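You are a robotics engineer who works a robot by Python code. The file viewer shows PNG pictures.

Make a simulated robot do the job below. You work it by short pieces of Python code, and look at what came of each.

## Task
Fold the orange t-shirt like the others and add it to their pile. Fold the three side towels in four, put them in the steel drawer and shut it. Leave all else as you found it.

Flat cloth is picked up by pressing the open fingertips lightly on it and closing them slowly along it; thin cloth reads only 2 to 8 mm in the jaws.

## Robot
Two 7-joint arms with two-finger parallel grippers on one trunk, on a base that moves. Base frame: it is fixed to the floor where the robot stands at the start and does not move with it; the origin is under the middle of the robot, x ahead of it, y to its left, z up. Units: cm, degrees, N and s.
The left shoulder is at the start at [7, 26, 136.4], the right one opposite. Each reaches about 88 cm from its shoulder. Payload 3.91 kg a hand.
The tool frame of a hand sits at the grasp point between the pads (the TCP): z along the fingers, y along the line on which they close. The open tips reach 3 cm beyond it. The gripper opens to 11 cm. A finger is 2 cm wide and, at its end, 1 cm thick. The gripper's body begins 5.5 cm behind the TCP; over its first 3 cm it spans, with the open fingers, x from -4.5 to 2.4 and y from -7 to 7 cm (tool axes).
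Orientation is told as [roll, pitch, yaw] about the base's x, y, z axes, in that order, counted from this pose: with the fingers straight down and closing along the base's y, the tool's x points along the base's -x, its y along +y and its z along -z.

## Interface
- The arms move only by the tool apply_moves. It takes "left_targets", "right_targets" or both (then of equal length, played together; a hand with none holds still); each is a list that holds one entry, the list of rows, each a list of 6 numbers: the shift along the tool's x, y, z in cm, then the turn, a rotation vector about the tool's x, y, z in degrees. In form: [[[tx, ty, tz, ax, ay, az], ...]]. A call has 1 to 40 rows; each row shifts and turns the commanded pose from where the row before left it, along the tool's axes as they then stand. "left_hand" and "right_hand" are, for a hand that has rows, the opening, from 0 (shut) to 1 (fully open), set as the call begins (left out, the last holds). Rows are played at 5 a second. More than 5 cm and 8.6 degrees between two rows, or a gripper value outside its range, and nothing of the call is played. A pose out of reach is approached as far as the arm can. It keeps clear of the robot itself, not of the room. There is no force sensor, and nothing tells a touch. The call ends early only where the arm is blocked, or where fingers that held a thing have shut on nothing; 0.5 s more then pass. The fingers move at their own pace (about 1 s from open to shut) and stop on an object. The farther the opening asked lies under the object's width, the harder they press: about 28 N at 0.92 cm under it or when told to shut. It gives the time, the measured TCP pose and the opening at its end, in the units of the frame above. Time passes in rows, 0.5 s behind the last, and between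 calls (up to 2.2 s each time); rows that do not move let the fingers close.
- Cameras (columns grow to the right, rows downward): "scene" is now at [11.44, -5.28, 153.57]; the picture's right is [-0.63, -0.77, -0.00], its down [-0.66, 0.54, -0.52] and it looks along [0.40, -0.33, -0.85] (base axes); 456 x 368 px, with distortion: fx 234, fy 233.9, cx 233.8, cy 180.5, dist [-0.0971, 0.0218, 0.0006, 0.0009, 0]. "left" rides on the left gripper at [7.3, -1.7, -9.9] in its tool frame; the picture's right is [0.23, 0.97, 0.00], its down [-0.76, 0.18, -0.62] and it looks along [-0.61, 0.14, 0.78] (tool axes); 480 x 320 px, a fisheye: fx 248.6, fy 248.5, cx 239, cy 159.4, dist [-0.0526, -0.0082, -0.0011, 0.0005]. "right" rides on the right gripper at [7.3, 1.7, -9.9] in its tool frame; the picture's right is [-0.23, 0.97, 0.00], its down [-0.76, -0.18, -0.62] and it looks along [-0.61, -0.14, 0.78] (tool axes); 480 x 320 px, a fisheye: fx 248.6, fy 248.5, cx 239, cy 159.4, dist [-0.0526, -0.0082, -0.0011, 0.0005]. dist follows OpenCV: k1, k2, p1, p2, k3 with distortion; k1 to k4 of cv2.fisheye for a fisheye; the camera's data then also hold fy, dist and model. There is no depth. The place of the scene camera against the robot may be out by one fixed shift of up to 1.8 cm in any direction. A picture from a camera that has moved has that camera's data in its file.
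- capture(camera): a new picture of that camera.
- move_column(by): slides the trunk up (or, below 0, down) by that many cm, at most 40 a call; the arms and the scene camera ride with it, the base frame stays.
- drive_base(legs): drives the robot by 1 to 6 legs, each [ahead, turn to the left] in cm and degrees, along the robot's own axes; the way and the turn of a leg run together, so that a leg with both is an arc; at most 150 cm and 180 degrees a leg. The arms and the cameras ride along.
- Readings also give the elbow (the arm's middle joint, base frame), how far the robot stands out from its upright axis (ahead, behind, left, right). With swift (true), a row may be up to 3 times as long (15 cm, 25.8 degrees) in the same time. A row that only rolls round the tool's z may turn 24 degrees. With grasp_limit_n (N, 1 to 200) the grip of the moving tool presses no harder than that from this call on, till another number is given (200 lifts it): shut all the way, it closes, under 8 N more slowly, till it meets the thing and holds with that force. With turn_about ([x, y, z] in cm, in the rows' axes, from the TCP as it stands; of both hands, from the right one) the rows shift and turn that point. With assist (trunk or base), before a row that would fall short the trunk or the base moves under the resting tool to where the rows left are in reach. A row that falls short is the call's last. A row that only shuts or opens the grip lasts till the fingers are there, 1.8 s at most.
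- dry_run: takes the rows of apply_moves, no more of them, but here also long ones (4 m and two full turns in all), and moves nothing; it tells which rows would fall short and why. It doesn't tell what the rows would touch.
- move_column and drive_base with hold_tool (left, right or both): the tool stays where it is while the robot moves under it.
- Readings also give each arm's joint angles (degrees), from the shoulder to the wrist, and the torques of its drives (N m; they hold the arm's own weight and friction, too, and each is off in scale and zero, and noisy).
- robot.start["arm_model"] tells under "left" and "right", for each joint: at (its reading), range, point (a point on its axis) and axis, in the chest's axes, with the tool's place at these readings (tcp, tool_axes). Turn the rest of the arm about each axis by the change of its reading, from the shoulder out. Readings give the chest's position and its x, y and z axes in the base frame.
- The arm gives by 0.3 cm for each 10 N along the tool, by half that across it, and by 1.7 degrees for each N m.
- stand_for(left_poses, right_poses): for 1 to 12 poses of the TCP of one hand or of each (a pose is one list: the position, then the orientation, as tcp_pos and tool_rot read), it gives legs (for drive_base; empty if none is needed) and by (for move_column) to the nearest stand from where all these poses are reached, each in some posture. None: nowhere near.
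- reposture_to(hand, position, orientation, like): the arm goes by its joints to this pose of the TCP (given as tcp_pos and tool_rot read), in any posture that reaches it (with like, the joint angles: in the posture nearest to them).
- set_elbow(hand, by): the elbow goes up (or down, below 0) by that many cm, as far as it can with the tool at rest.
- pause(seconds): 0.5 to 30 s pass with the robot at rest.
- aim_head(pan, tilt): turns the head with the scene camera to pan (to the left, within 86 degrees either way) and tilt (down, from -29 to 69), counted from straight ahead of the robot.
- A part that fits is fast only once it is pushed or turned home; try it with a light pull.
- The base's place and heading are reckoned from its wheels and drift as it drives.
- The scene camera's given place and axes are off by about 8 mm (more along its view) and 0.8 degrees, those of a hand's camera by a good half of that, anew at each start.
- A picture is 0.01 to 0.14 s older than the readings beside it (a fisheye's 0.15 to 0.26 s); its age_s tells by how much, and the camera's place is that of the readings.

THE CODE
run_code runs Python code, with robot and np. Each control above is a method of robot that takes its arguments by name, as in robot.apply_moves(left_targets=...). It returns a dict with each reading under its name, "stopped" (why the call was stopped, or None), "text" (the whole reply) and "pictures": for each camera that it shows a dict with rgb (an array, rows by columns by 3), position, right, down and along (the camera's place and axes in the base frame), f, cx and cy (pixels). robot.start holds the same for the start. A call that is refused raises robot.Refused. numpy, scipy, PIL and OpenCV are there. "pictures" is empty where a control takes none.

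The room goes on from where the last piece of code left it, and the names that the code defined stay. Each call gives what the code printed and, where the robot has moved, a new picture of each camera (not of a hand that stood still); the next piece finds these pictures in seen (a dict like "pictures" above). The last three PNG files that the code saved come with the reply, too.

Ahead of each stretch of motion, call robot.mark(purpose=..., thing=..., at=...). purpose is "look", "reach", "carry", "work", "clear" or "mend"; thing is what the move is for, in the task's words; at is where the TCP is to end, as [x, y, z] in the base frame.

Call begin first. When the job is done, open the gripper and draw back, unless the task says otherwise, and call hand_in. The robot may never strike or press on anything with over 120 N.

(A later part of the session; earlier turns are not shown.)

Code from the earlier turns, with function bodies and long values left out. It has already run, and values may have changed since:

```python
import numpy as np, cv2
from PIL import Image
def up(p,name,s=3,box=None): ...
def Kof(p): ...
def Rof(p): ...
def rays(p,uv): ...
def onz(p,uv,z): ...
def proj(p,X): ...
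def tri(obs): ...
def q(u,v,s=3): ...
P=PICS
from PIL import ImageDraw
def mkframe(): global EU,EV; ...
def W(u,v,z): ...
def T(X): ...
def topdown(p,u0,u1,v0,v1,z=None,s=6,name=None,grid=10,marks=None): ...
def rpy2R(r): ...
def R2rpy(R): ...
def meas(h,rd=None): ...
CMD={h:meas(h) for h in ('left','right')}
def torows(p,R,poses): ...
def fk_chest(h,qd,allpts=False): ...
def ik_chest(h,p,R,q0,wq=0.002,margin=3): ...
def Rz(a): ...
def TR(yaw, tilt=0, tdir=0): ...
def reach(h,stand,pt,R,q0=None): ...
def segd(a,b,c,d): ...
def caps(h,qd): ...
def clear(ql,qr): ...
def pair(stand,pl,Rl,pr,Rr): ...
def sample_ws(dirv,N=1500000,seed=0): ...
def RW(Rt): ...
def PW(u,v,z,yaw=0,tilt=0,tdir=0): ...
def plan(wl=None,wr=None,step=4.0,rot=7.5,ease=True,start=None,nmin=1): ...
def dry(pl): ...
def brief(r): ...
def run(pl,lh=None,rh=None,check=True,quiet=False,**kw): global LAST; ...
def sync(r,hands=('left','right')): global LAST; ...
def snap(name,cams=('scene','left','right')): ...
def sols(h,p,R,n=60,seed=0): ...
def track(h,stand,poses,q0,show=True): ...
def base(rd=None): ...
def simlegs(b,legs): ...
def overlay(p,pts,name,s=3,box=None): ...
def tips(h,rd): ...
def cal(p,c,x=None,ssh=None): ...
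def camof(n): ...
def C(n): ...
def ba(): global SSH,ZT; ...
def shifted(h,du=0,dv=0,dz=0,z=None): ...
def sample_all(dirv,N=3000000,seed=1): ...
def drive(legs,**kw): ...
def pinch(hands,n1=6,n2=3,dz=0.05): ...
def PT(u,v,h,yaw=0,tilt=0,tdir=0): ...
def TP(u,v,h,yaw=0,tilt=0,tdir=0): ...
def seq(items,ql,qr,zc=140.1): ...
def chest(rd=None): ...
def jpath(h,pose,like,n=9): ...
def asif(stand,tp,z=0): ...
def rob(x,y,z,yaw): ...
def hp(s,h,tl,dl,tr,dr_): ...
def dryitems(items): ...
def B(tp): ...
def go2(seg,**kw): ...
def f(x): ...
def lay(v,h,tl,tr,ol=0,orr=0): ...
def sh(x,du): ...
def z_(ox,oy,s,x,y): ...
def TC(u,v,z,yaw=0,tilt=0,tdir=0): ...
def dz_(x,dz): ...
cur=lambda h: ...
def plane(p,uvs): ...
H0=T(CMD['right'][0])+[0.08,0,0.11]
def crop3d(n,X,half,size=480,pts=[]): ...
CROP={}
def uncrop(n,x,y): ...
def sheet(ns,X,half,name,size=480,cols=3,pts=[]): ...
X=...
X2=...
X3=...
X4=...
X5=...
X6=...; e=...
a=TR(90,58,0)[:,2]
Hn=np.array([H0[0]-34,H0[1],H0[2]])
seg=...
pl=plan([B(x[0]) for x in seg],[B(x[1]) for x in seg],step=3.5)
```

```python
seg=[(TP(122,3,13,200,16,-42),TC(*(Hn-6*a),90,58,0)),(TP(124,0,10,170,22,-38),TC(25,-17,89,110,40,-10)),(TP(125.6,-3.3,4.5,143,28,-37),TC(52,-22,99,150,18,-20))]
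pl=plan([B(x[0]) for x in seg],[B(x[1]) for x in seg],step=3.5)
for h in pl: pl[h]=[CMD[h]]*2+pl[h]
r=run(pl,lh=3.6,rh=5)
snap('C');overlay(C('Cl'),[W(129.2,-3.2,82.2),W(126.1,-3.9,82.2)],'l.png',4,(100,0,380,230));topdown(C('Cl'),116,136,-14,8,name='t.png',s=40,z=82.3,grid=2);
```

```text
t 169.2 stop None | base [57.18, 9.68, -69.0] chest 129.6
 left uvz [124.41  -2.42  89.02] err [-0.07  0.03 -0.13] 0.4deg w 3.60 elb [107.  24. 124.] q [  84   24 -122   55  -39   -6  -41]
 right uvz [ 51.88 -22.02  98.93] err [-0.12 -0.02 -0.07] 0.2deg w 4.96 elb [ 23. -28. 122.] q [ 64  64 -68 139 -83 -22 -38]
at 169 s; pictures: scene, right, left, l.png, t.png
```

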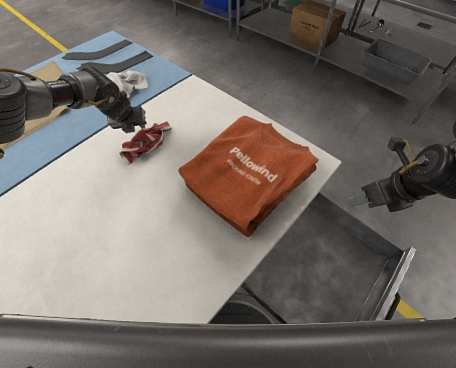

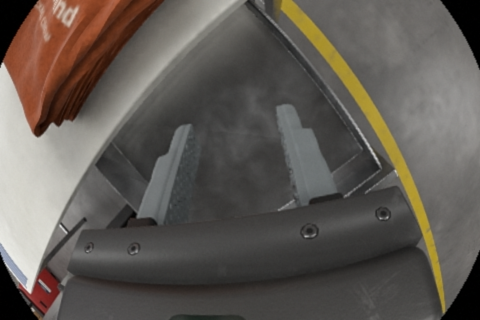

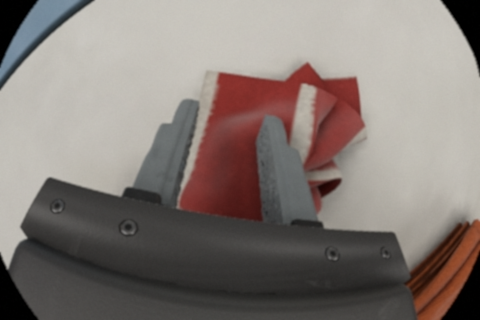

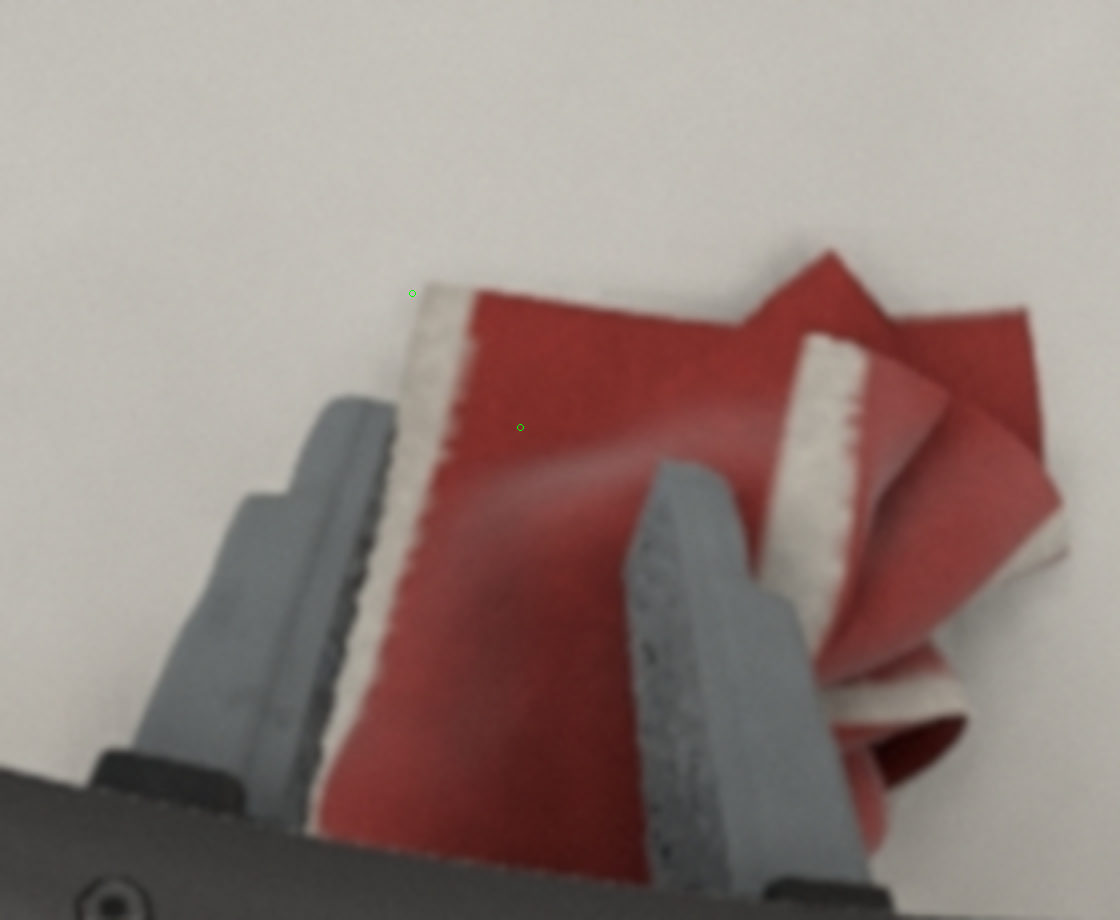

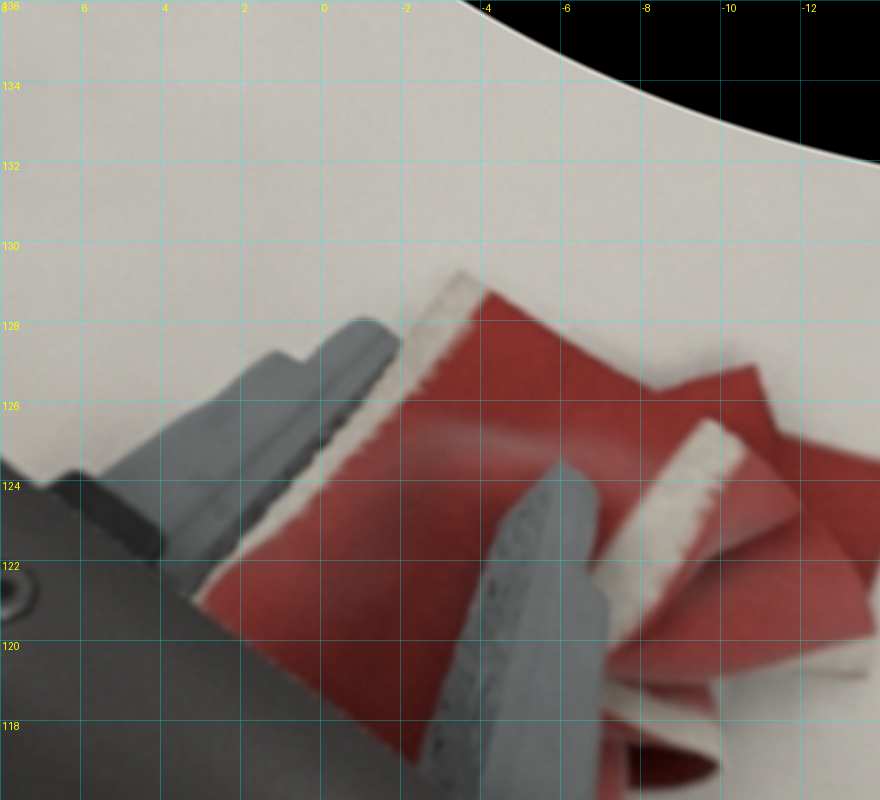

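```python
G=(126.7,-4.7)
r=run(plan([B(TP(*G,2,148,29,-32)),B(TP(*G,0.42,148,29,-32))],None,step=1.5))
r=pinch(('left',))
snap('D',('left',));up(P['Dl'],'l.png',4,(100,0,380,230))
```

```text
t 170.6 stop None | base [57.18, 9.69, -69.0] chest 129.6
 left uvz [125.37  -3.92  85.54] err [-0.09  0.    0.5 ] 0.4deg w 3.57 elb [105.  21. 120.] q [  78   17 -122   40  -37   -4  -40]
 right uvz [ 51.74 -21.88  98.98] err [-0.26  0.12 -0.02] 0.3deg w 4.96 elb [ 23. -28. 122.] q [ 64  64 -68 139 -83 -22 -38]
t 174.3 stop None | base [57.18, 9.68, -69.0] chest 129.6
 left uvz [125.3   -4.13  85.53] err [-0.16 -0.2   0.49] 0.5deg w 0.00 elb [105.  21. 120.] q [  78   18 -122   40  -37   -4  -41]
 right uvz [ 51.76 -21.92  98.97] err [-0.24  0.08 -0.03] 0.3deg w 4.96 elb [ 23. -28. 122.] q [ 64  64 -68 139 -83 -22 -38]
t 175.0 stop None | base [57.18, 9.68, -69.0] chest 129.6
 left uvz [125.3   -4.13  85.53] err [-0.16 -0.2   0.44] 0.5deg w 0.00 elb [105.  21. 120.] q [  78   18 -122   40  -37   -4  -41]
 right uvz [ 51.76 -21.92  98.97] err [-0.24  0.08 -0.03] 0.3deg w 4.96 elb [ 23. -28. 122.] q [ 64  64 -68 139 -83 -22 -38]
at 175 s; pictures: scene, left, l.png
```

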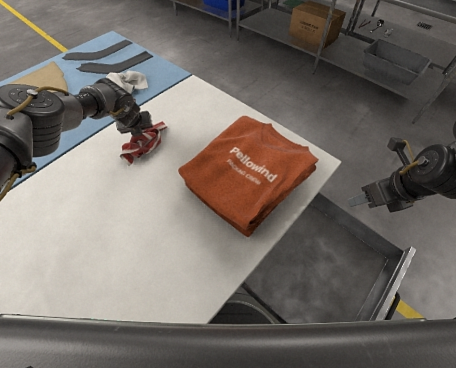

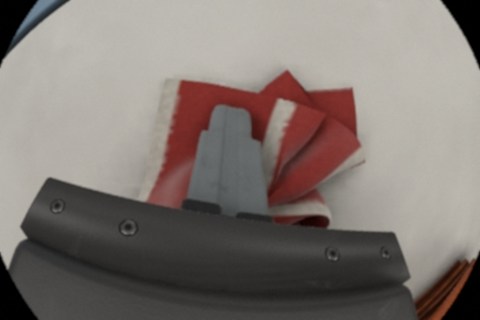

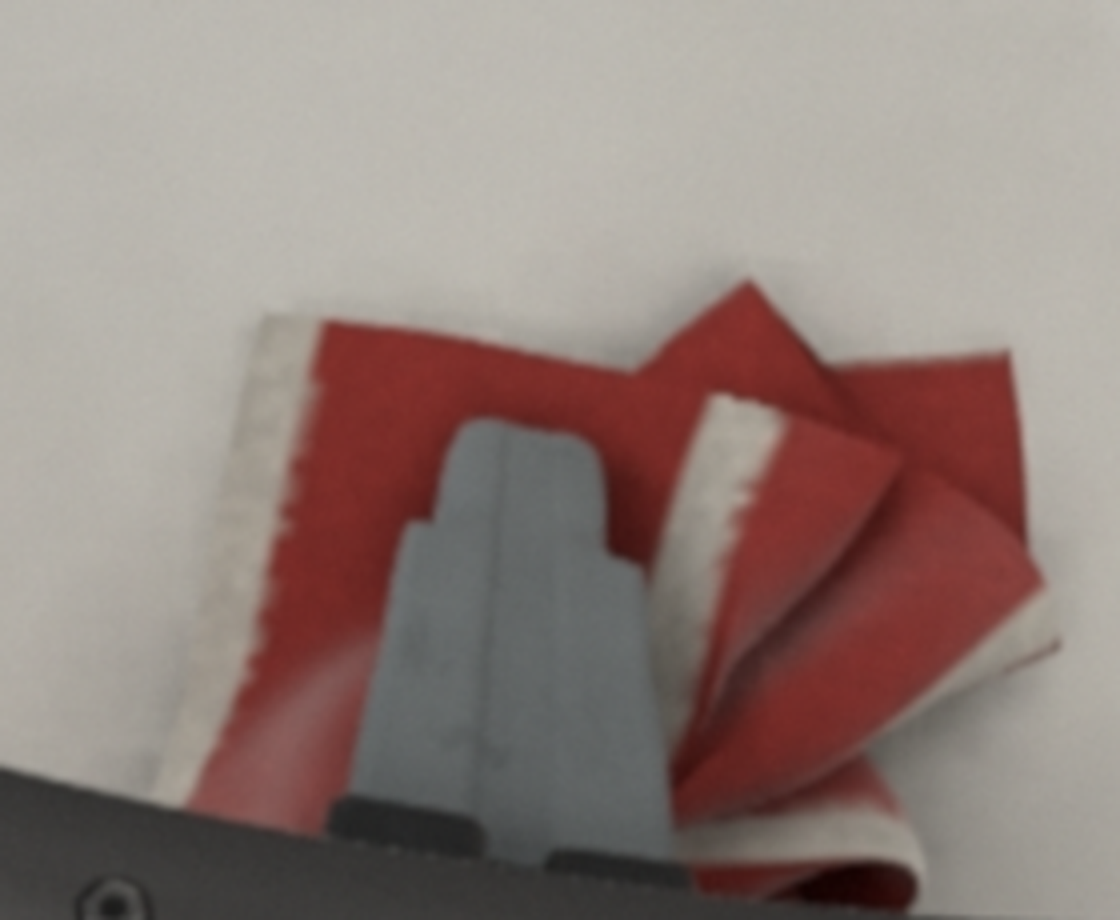

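```python
topdown(C('Dl'),116,136,-14,8,name='t.png',s=40,z=82.3,grid=2,marks=[(126.7,-4.7),(127.65,-3.2),(125.75,-6.2)]);
```

```text
at 175 s; pictures: t.png
```

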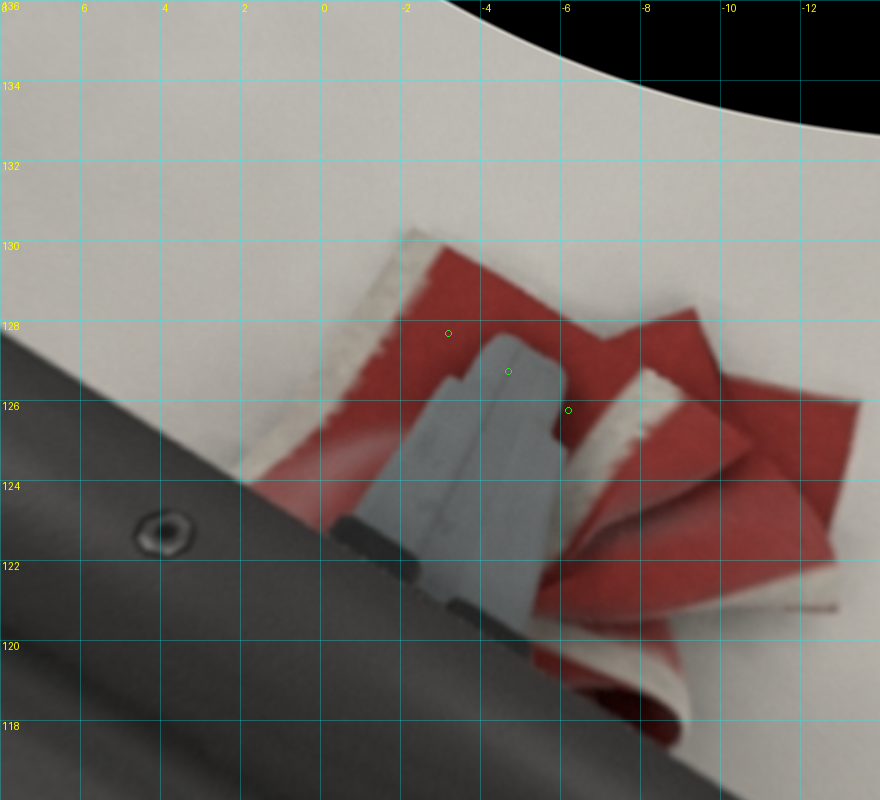

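```python
robot.mark(purpose='mend',thing='red side towel: pinch the corner anew',at=list(W(127.6,-2.8,85)))
G=(128.85,-3.6)
pl=plan([B(TP(127.3,-4.3,1.8,148,30,-32)),B(TP(*G,1.7,148,31,-32)),B(TP(*G,0.36,148,31,-32))],None,step=1.2)
r=run(pl,lh=2.9)
snap('E',('left',));topdown(C('El'),116,136,-14,8,name='t.png',s=40,z=82.3,grid=2,marks=[G]);up(P['El'],'l.png',4,(100,0,380,230))
```

```text
t 176.5 stop None | base [57.18, 9.68, -69.0] chest 129.6
 left uvz [127.45  -2.78  85.37] err [-0.09 -0.    0.44] 0.3deg w 2.89 elb [105.  22. 120.] q [  77   19 -122   38  -34   -4  -43]
 right uvz [ 51.75 -21.89  98.99] err [-0.25  0.11 -0.01] 0.3deg w 4.96 elb [ 23. -28. 122.] q [ 64  64 -68 139 -83 -22 -38]
at 176 s; pictures: scene, left, t.png, l.png
```

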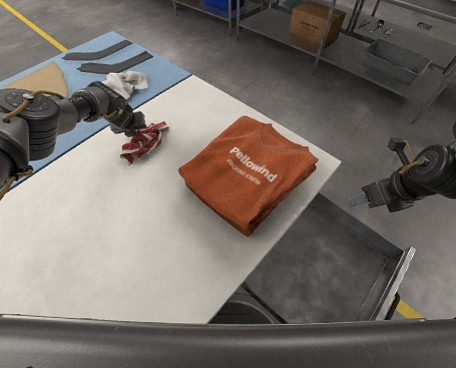

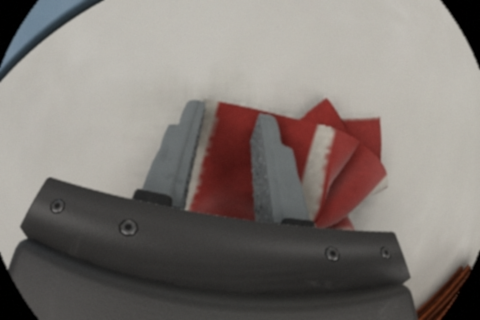

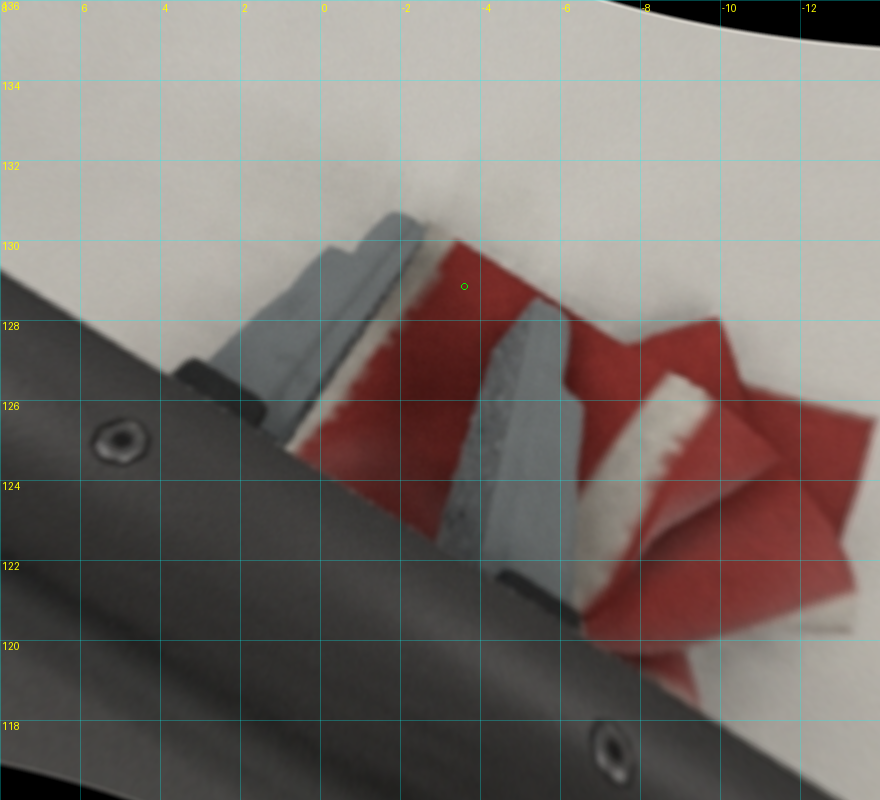

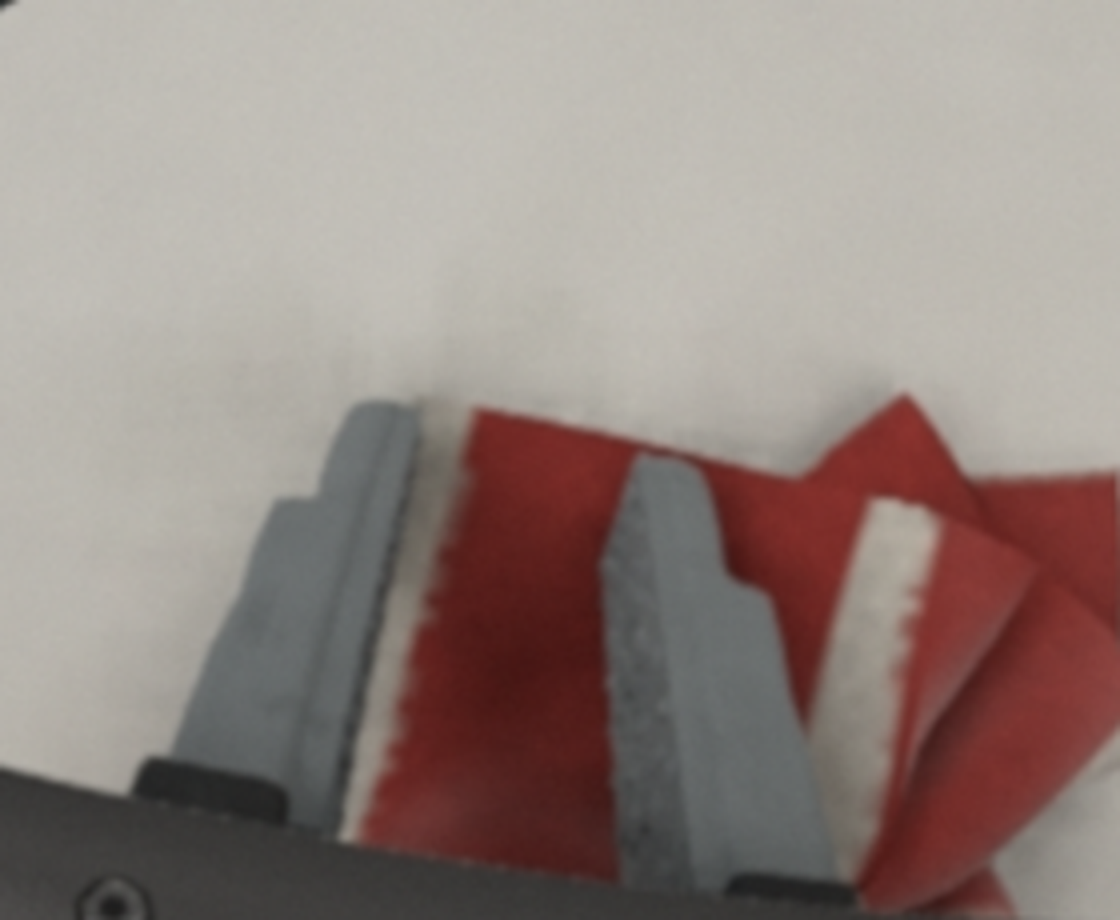

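```python
r=pinch(('left',))
snap('F',('left',));up(P['Fl'],'l.png',4,(100,0,380,230))
```

```text
t 179.6 stop None | base [57.18, 9.68, -69.0] chest 129.6
 left uvz [127.43  -2.92  85.36] err [-0.11 -0.14  0.43] 0.6deg w 0.00 elb [105.  22. 120.] q [  77   19 -122   38  -34   -4  -43]
 right uvz [ 51.76 -21.92  98.97] err [-0.24  0.08 -0.03] 0.3deg w 4.96 elb [ 23. -28. 122.] q [ 64  64 -68 139 -83 -22 -38]
t 180.3 stop None | base [57.18, 9.68, -69.0] chest 129.6
 left uvz [127.43  -2.92  85.36] err [-0.11 -0.14  0.38] 0.6deg w 0.00 elb [105.  22. 120.] q [  77   19 -122   38  -34   -4  -43]
 right uvz [ 51.76 -21.92  98.97] err [-0.24  0.08 -0.03] 0.3deg w 4.96 elb [ 23. -28. 122.] q [ 64  64 -68 139 -83 -22 -38]
at 180 s; pictures: scene, left, l.png
```

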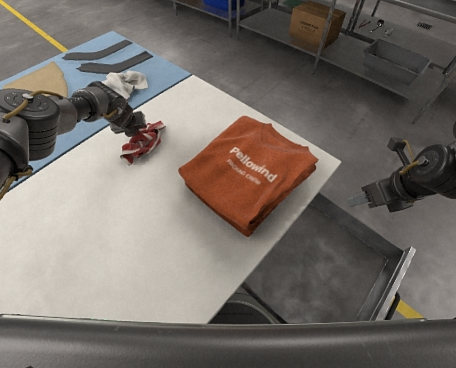

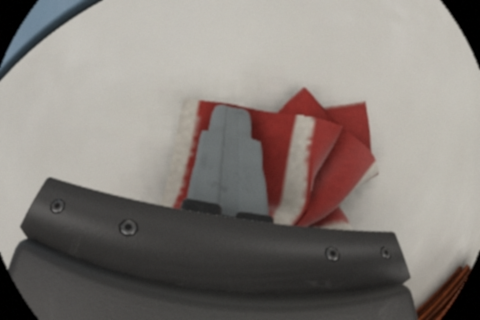

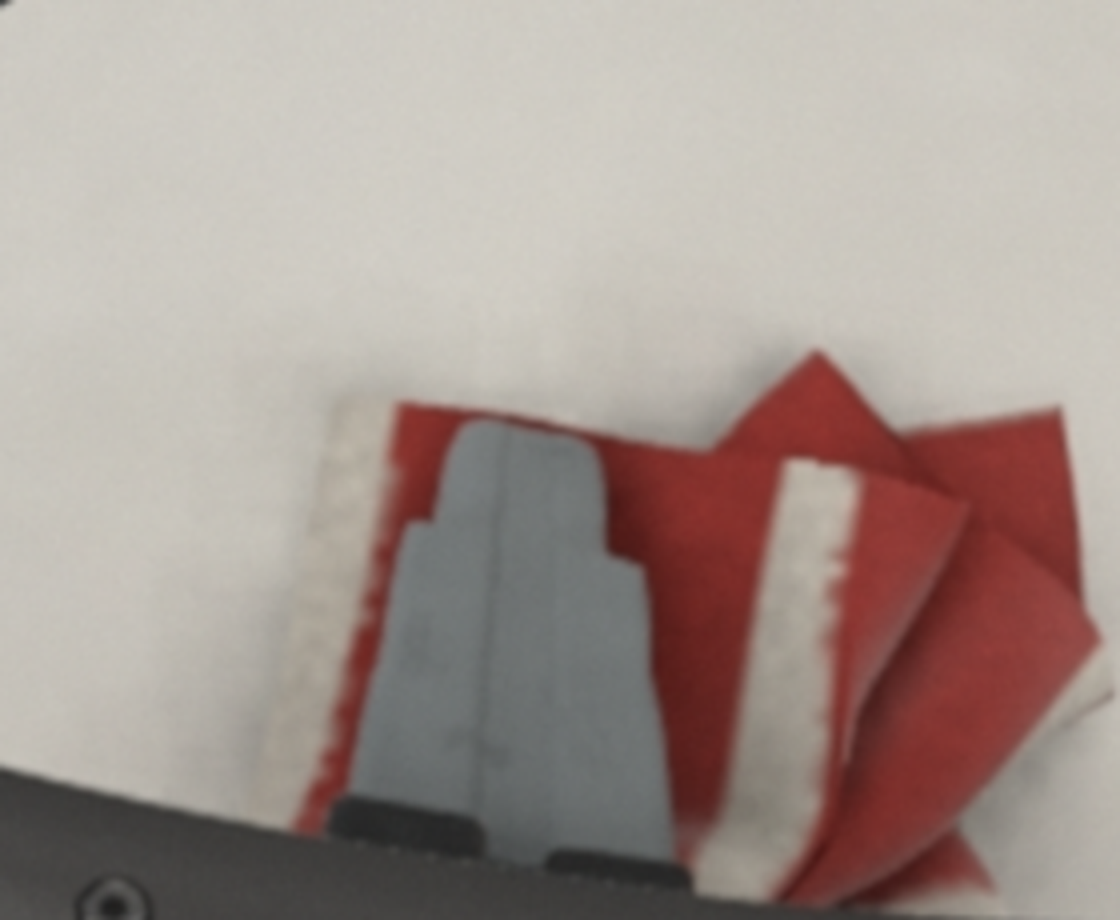

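```python
robot.mark(purpose='mend',thing='red side towel: take the standing corner instead',at=list(W(119,9,86)))
pl=plan([B(TP(128,-3,4,148,30,-32)),B(TP(124,3,10,140,16,-35)),B(TP(119,10.5,8,110,0,-35))],None,step=3)
r=run(pl,lh=7)
snap('G',('left','scene'));sheet(['Gl','Gs','Al'],W(121,6,84),10,'a.png');topdown(C('Gl'),110,136,-10,16,name='t.png',s=34,z=83,grid=2);
```

```text
t 182.8 stop None | base [57.18, 9.68, -69.0] chest 129.7
 left uvz [118.96  10.53  92.9 ] err [-0.04  0.03 -0.1 ] 0.1deg w 6.97 elb [110.  30. 130.] q [  94   35 -125   71  -60   13  -73]
 right uvz [ 51.88 -21.94  98.95] err [-0.12  0.06 -0.05] 0.2deg w 4.96 elb [ 23. -28. 122.] q [ 64  64 -68 139 -83 -22 -38]
at 183 s; pictures: scene, left, a.png, t.png
```

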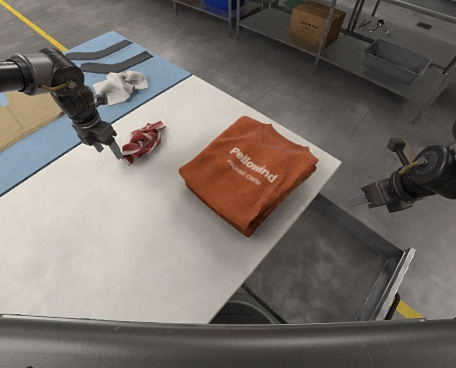

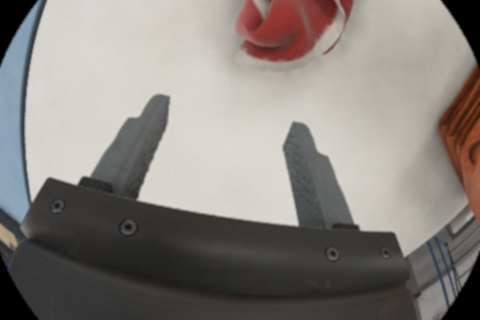

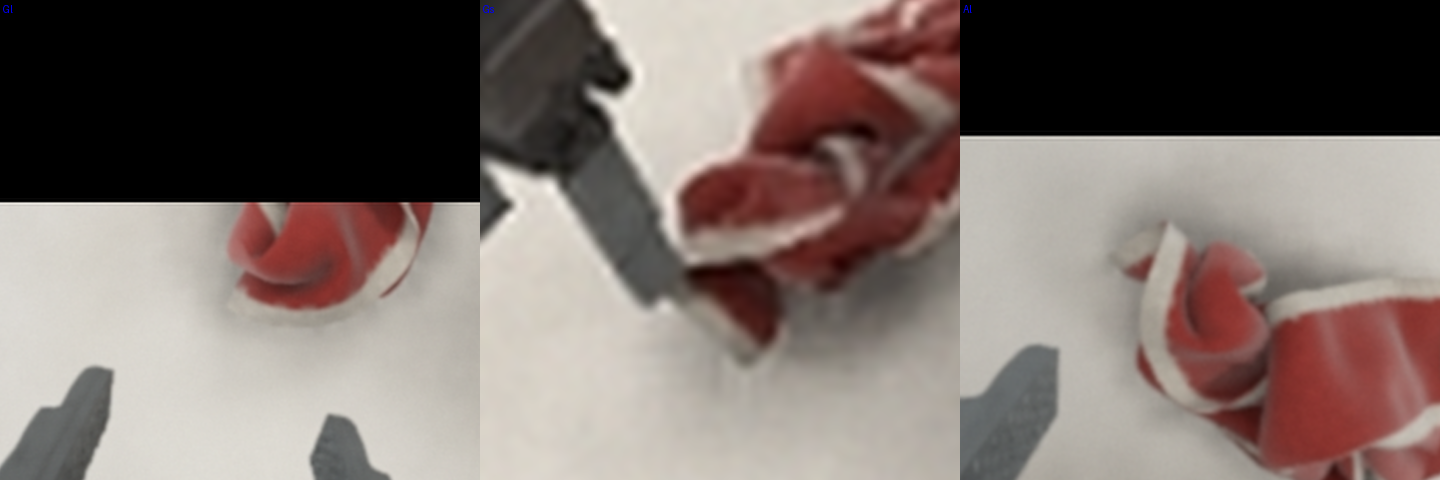

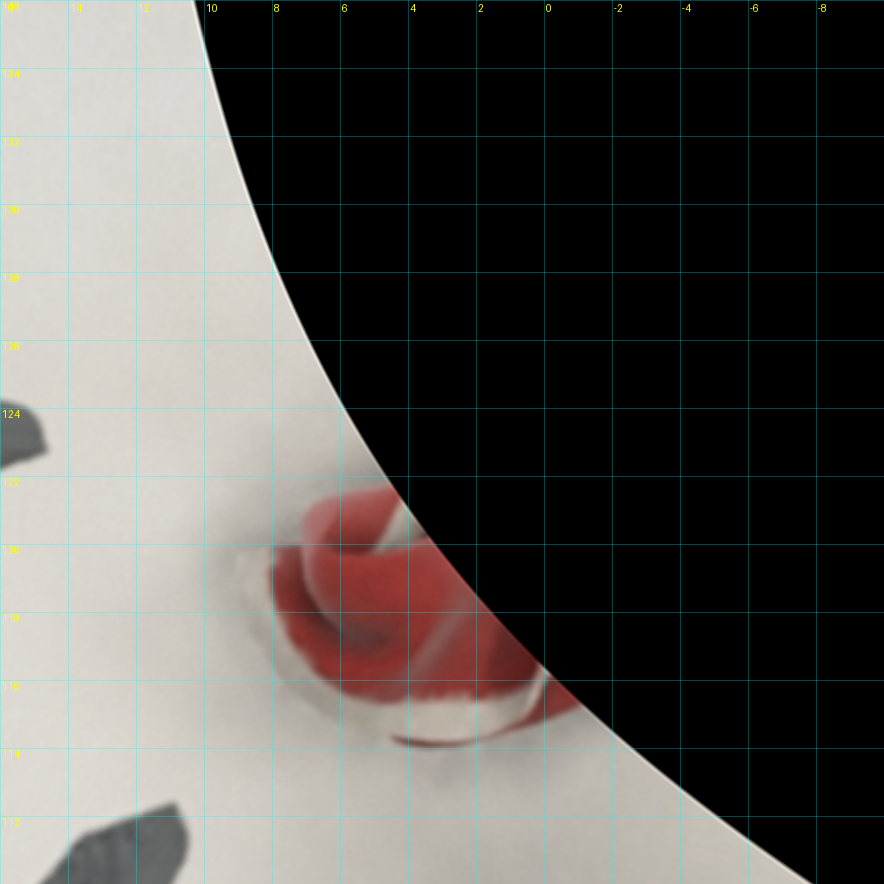

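```python
import inspect
snap('H',['scene','left'])
up(P['Hl'],'a.png',3)
up(P['Hs'],'b.png',3)
print(base(),cur('left'),cur('right'))
```

```text
[ 50.02  29.35 -48.2 ] (array([119. ,  10.5,  93. ]), array([[ 0.34, -0.94,  0.  ],
       [-0.94, -0.34,  0.  ],
       [ 0.  ,  0.  , -1.  ]])) (array([ 52., -22.,  99.]), array([[ 0.82, -0.49,  0.29],
       [-0.48, -0.87, -0.11],
       [ 0.3 , -0.05, -0.95]]))
at 183 s; pictures: a.png, b.png
```

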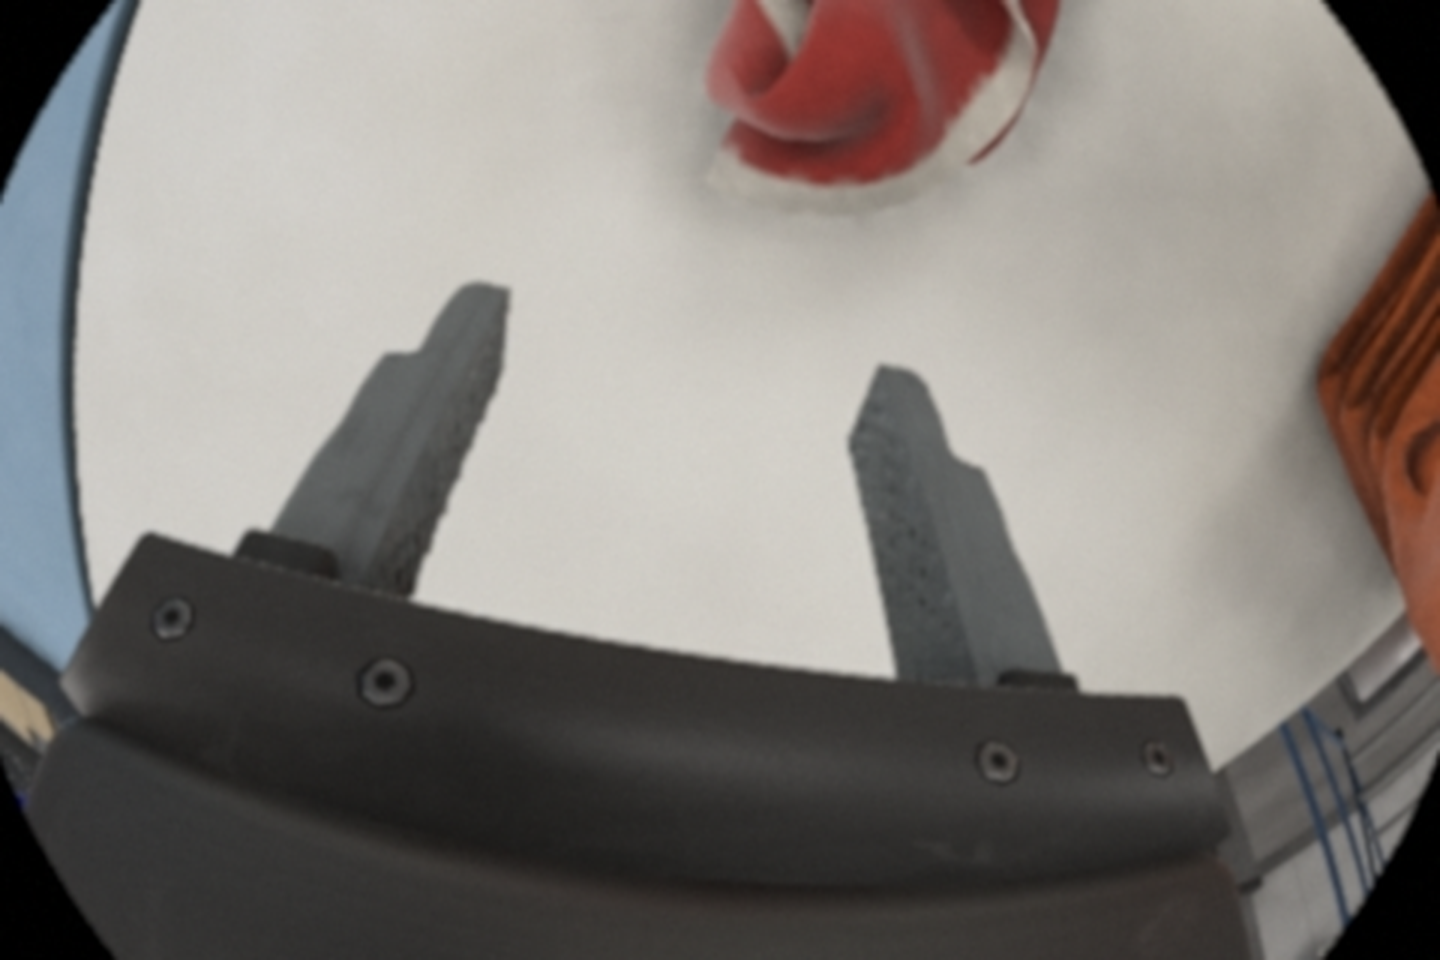

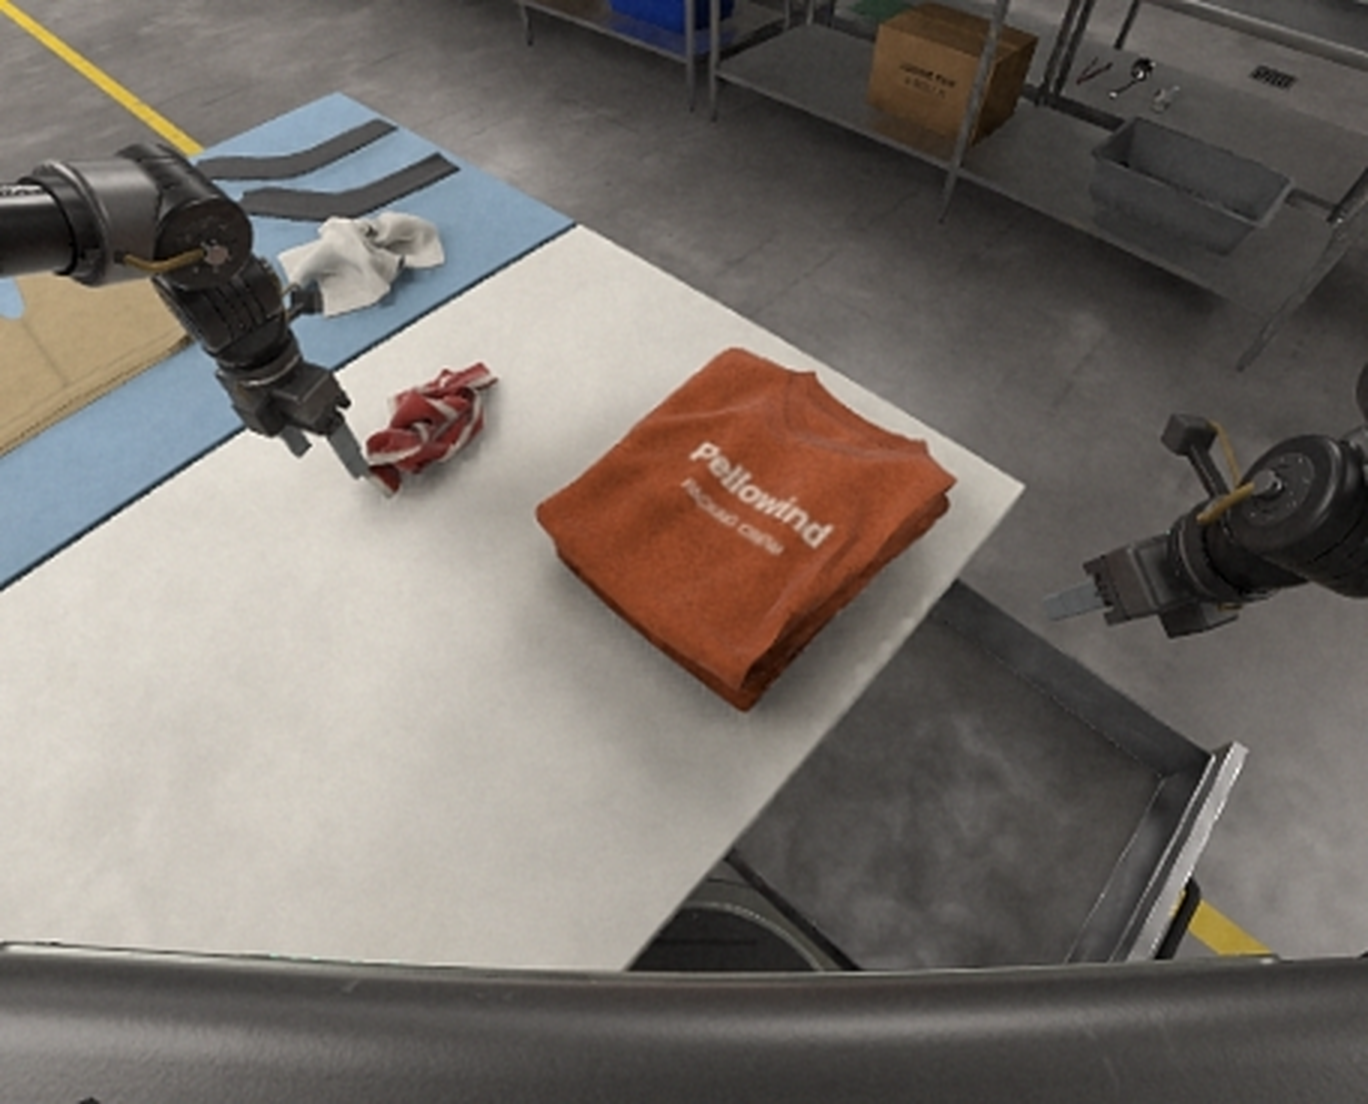

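```python
print([k for k in P.keys()][-30:])
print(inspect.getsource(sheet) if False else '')
X=np.array([119,5,84.])
try:
    sheet(['Hl','Al','Hs'],X,9,'a.png',size=600,cols=3)
except Exception as e: print(e)
up(P['Hl'],'b.png',8,box=(215,0,375,100))
up(P['Hs'],'c.png',14,box=(105,110,180,175))
```

```text
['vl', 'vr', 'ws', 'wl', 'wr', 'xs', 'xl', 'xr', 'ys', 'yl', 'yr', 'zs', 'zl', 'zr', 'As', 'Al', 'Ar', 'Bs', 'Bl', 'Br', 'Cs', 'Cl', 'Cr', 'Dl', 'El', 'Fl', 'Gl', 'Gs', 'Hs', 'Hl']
at 183 s; pictures: a.png, b.png, c.png
```

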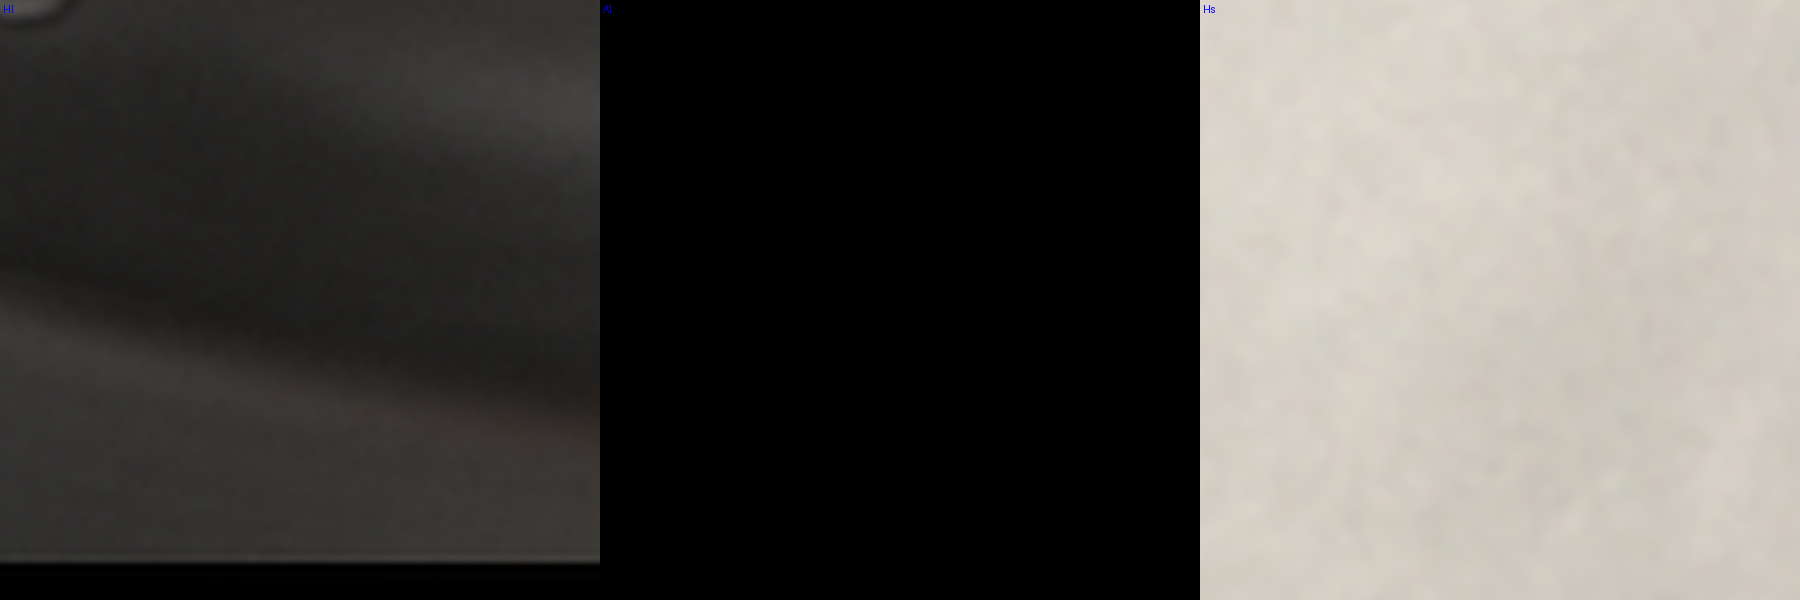

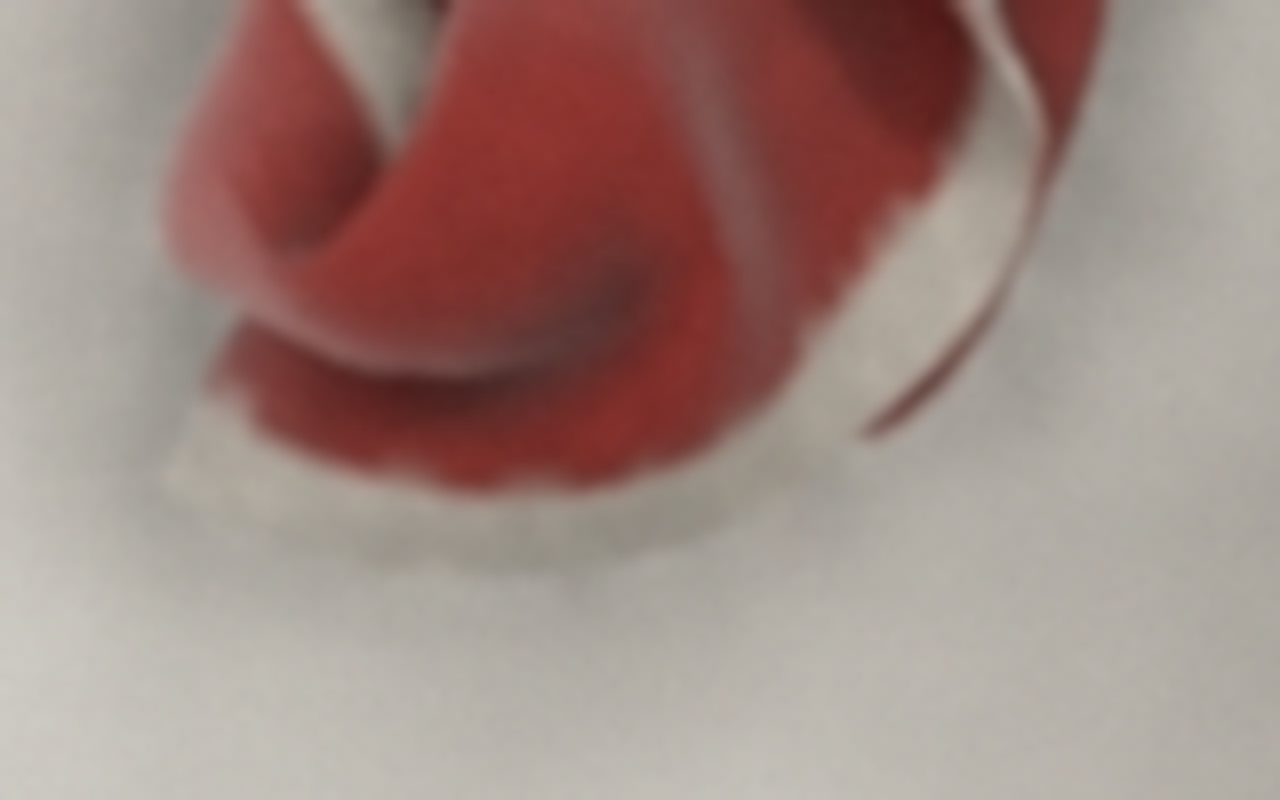

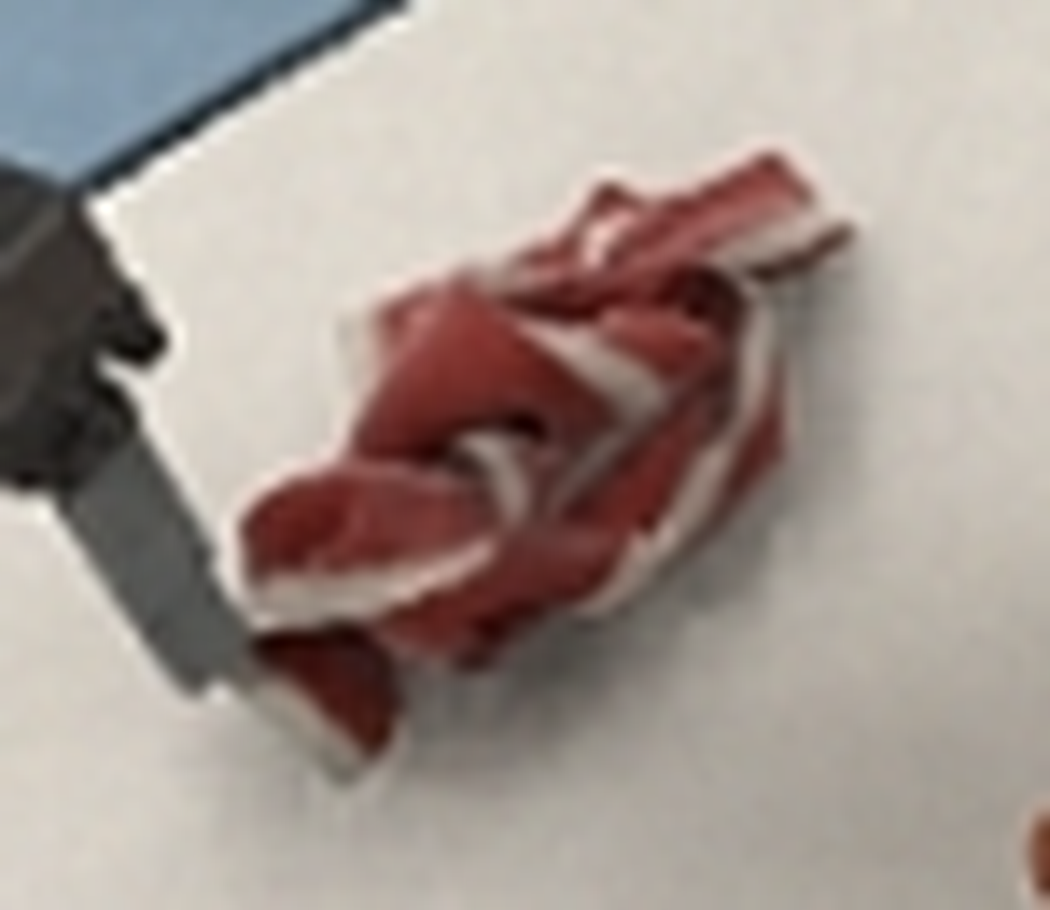

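```python
X=W(119,5,84.)
sheet(['Hl','Al','Hs','Fl','El','Dl'],X,10,'a.png',size=600,cols=3)
for n in ['Hl','Al','Hs','Fl','El','Dl']: print(n,T(np.array(C(n)['position'])).round(1))
```

```text
Hl [122.3   4.5 102. ]
Al [123.7  11.2 107.5]
Hs [ 58.8  18.7 145.8]
Fl [128.9  -2.5  96.6]
El [128.9  -2.4  96.6]
Dl [127.1  -4.   96.8]
at 183 s; pictures: a.png
```

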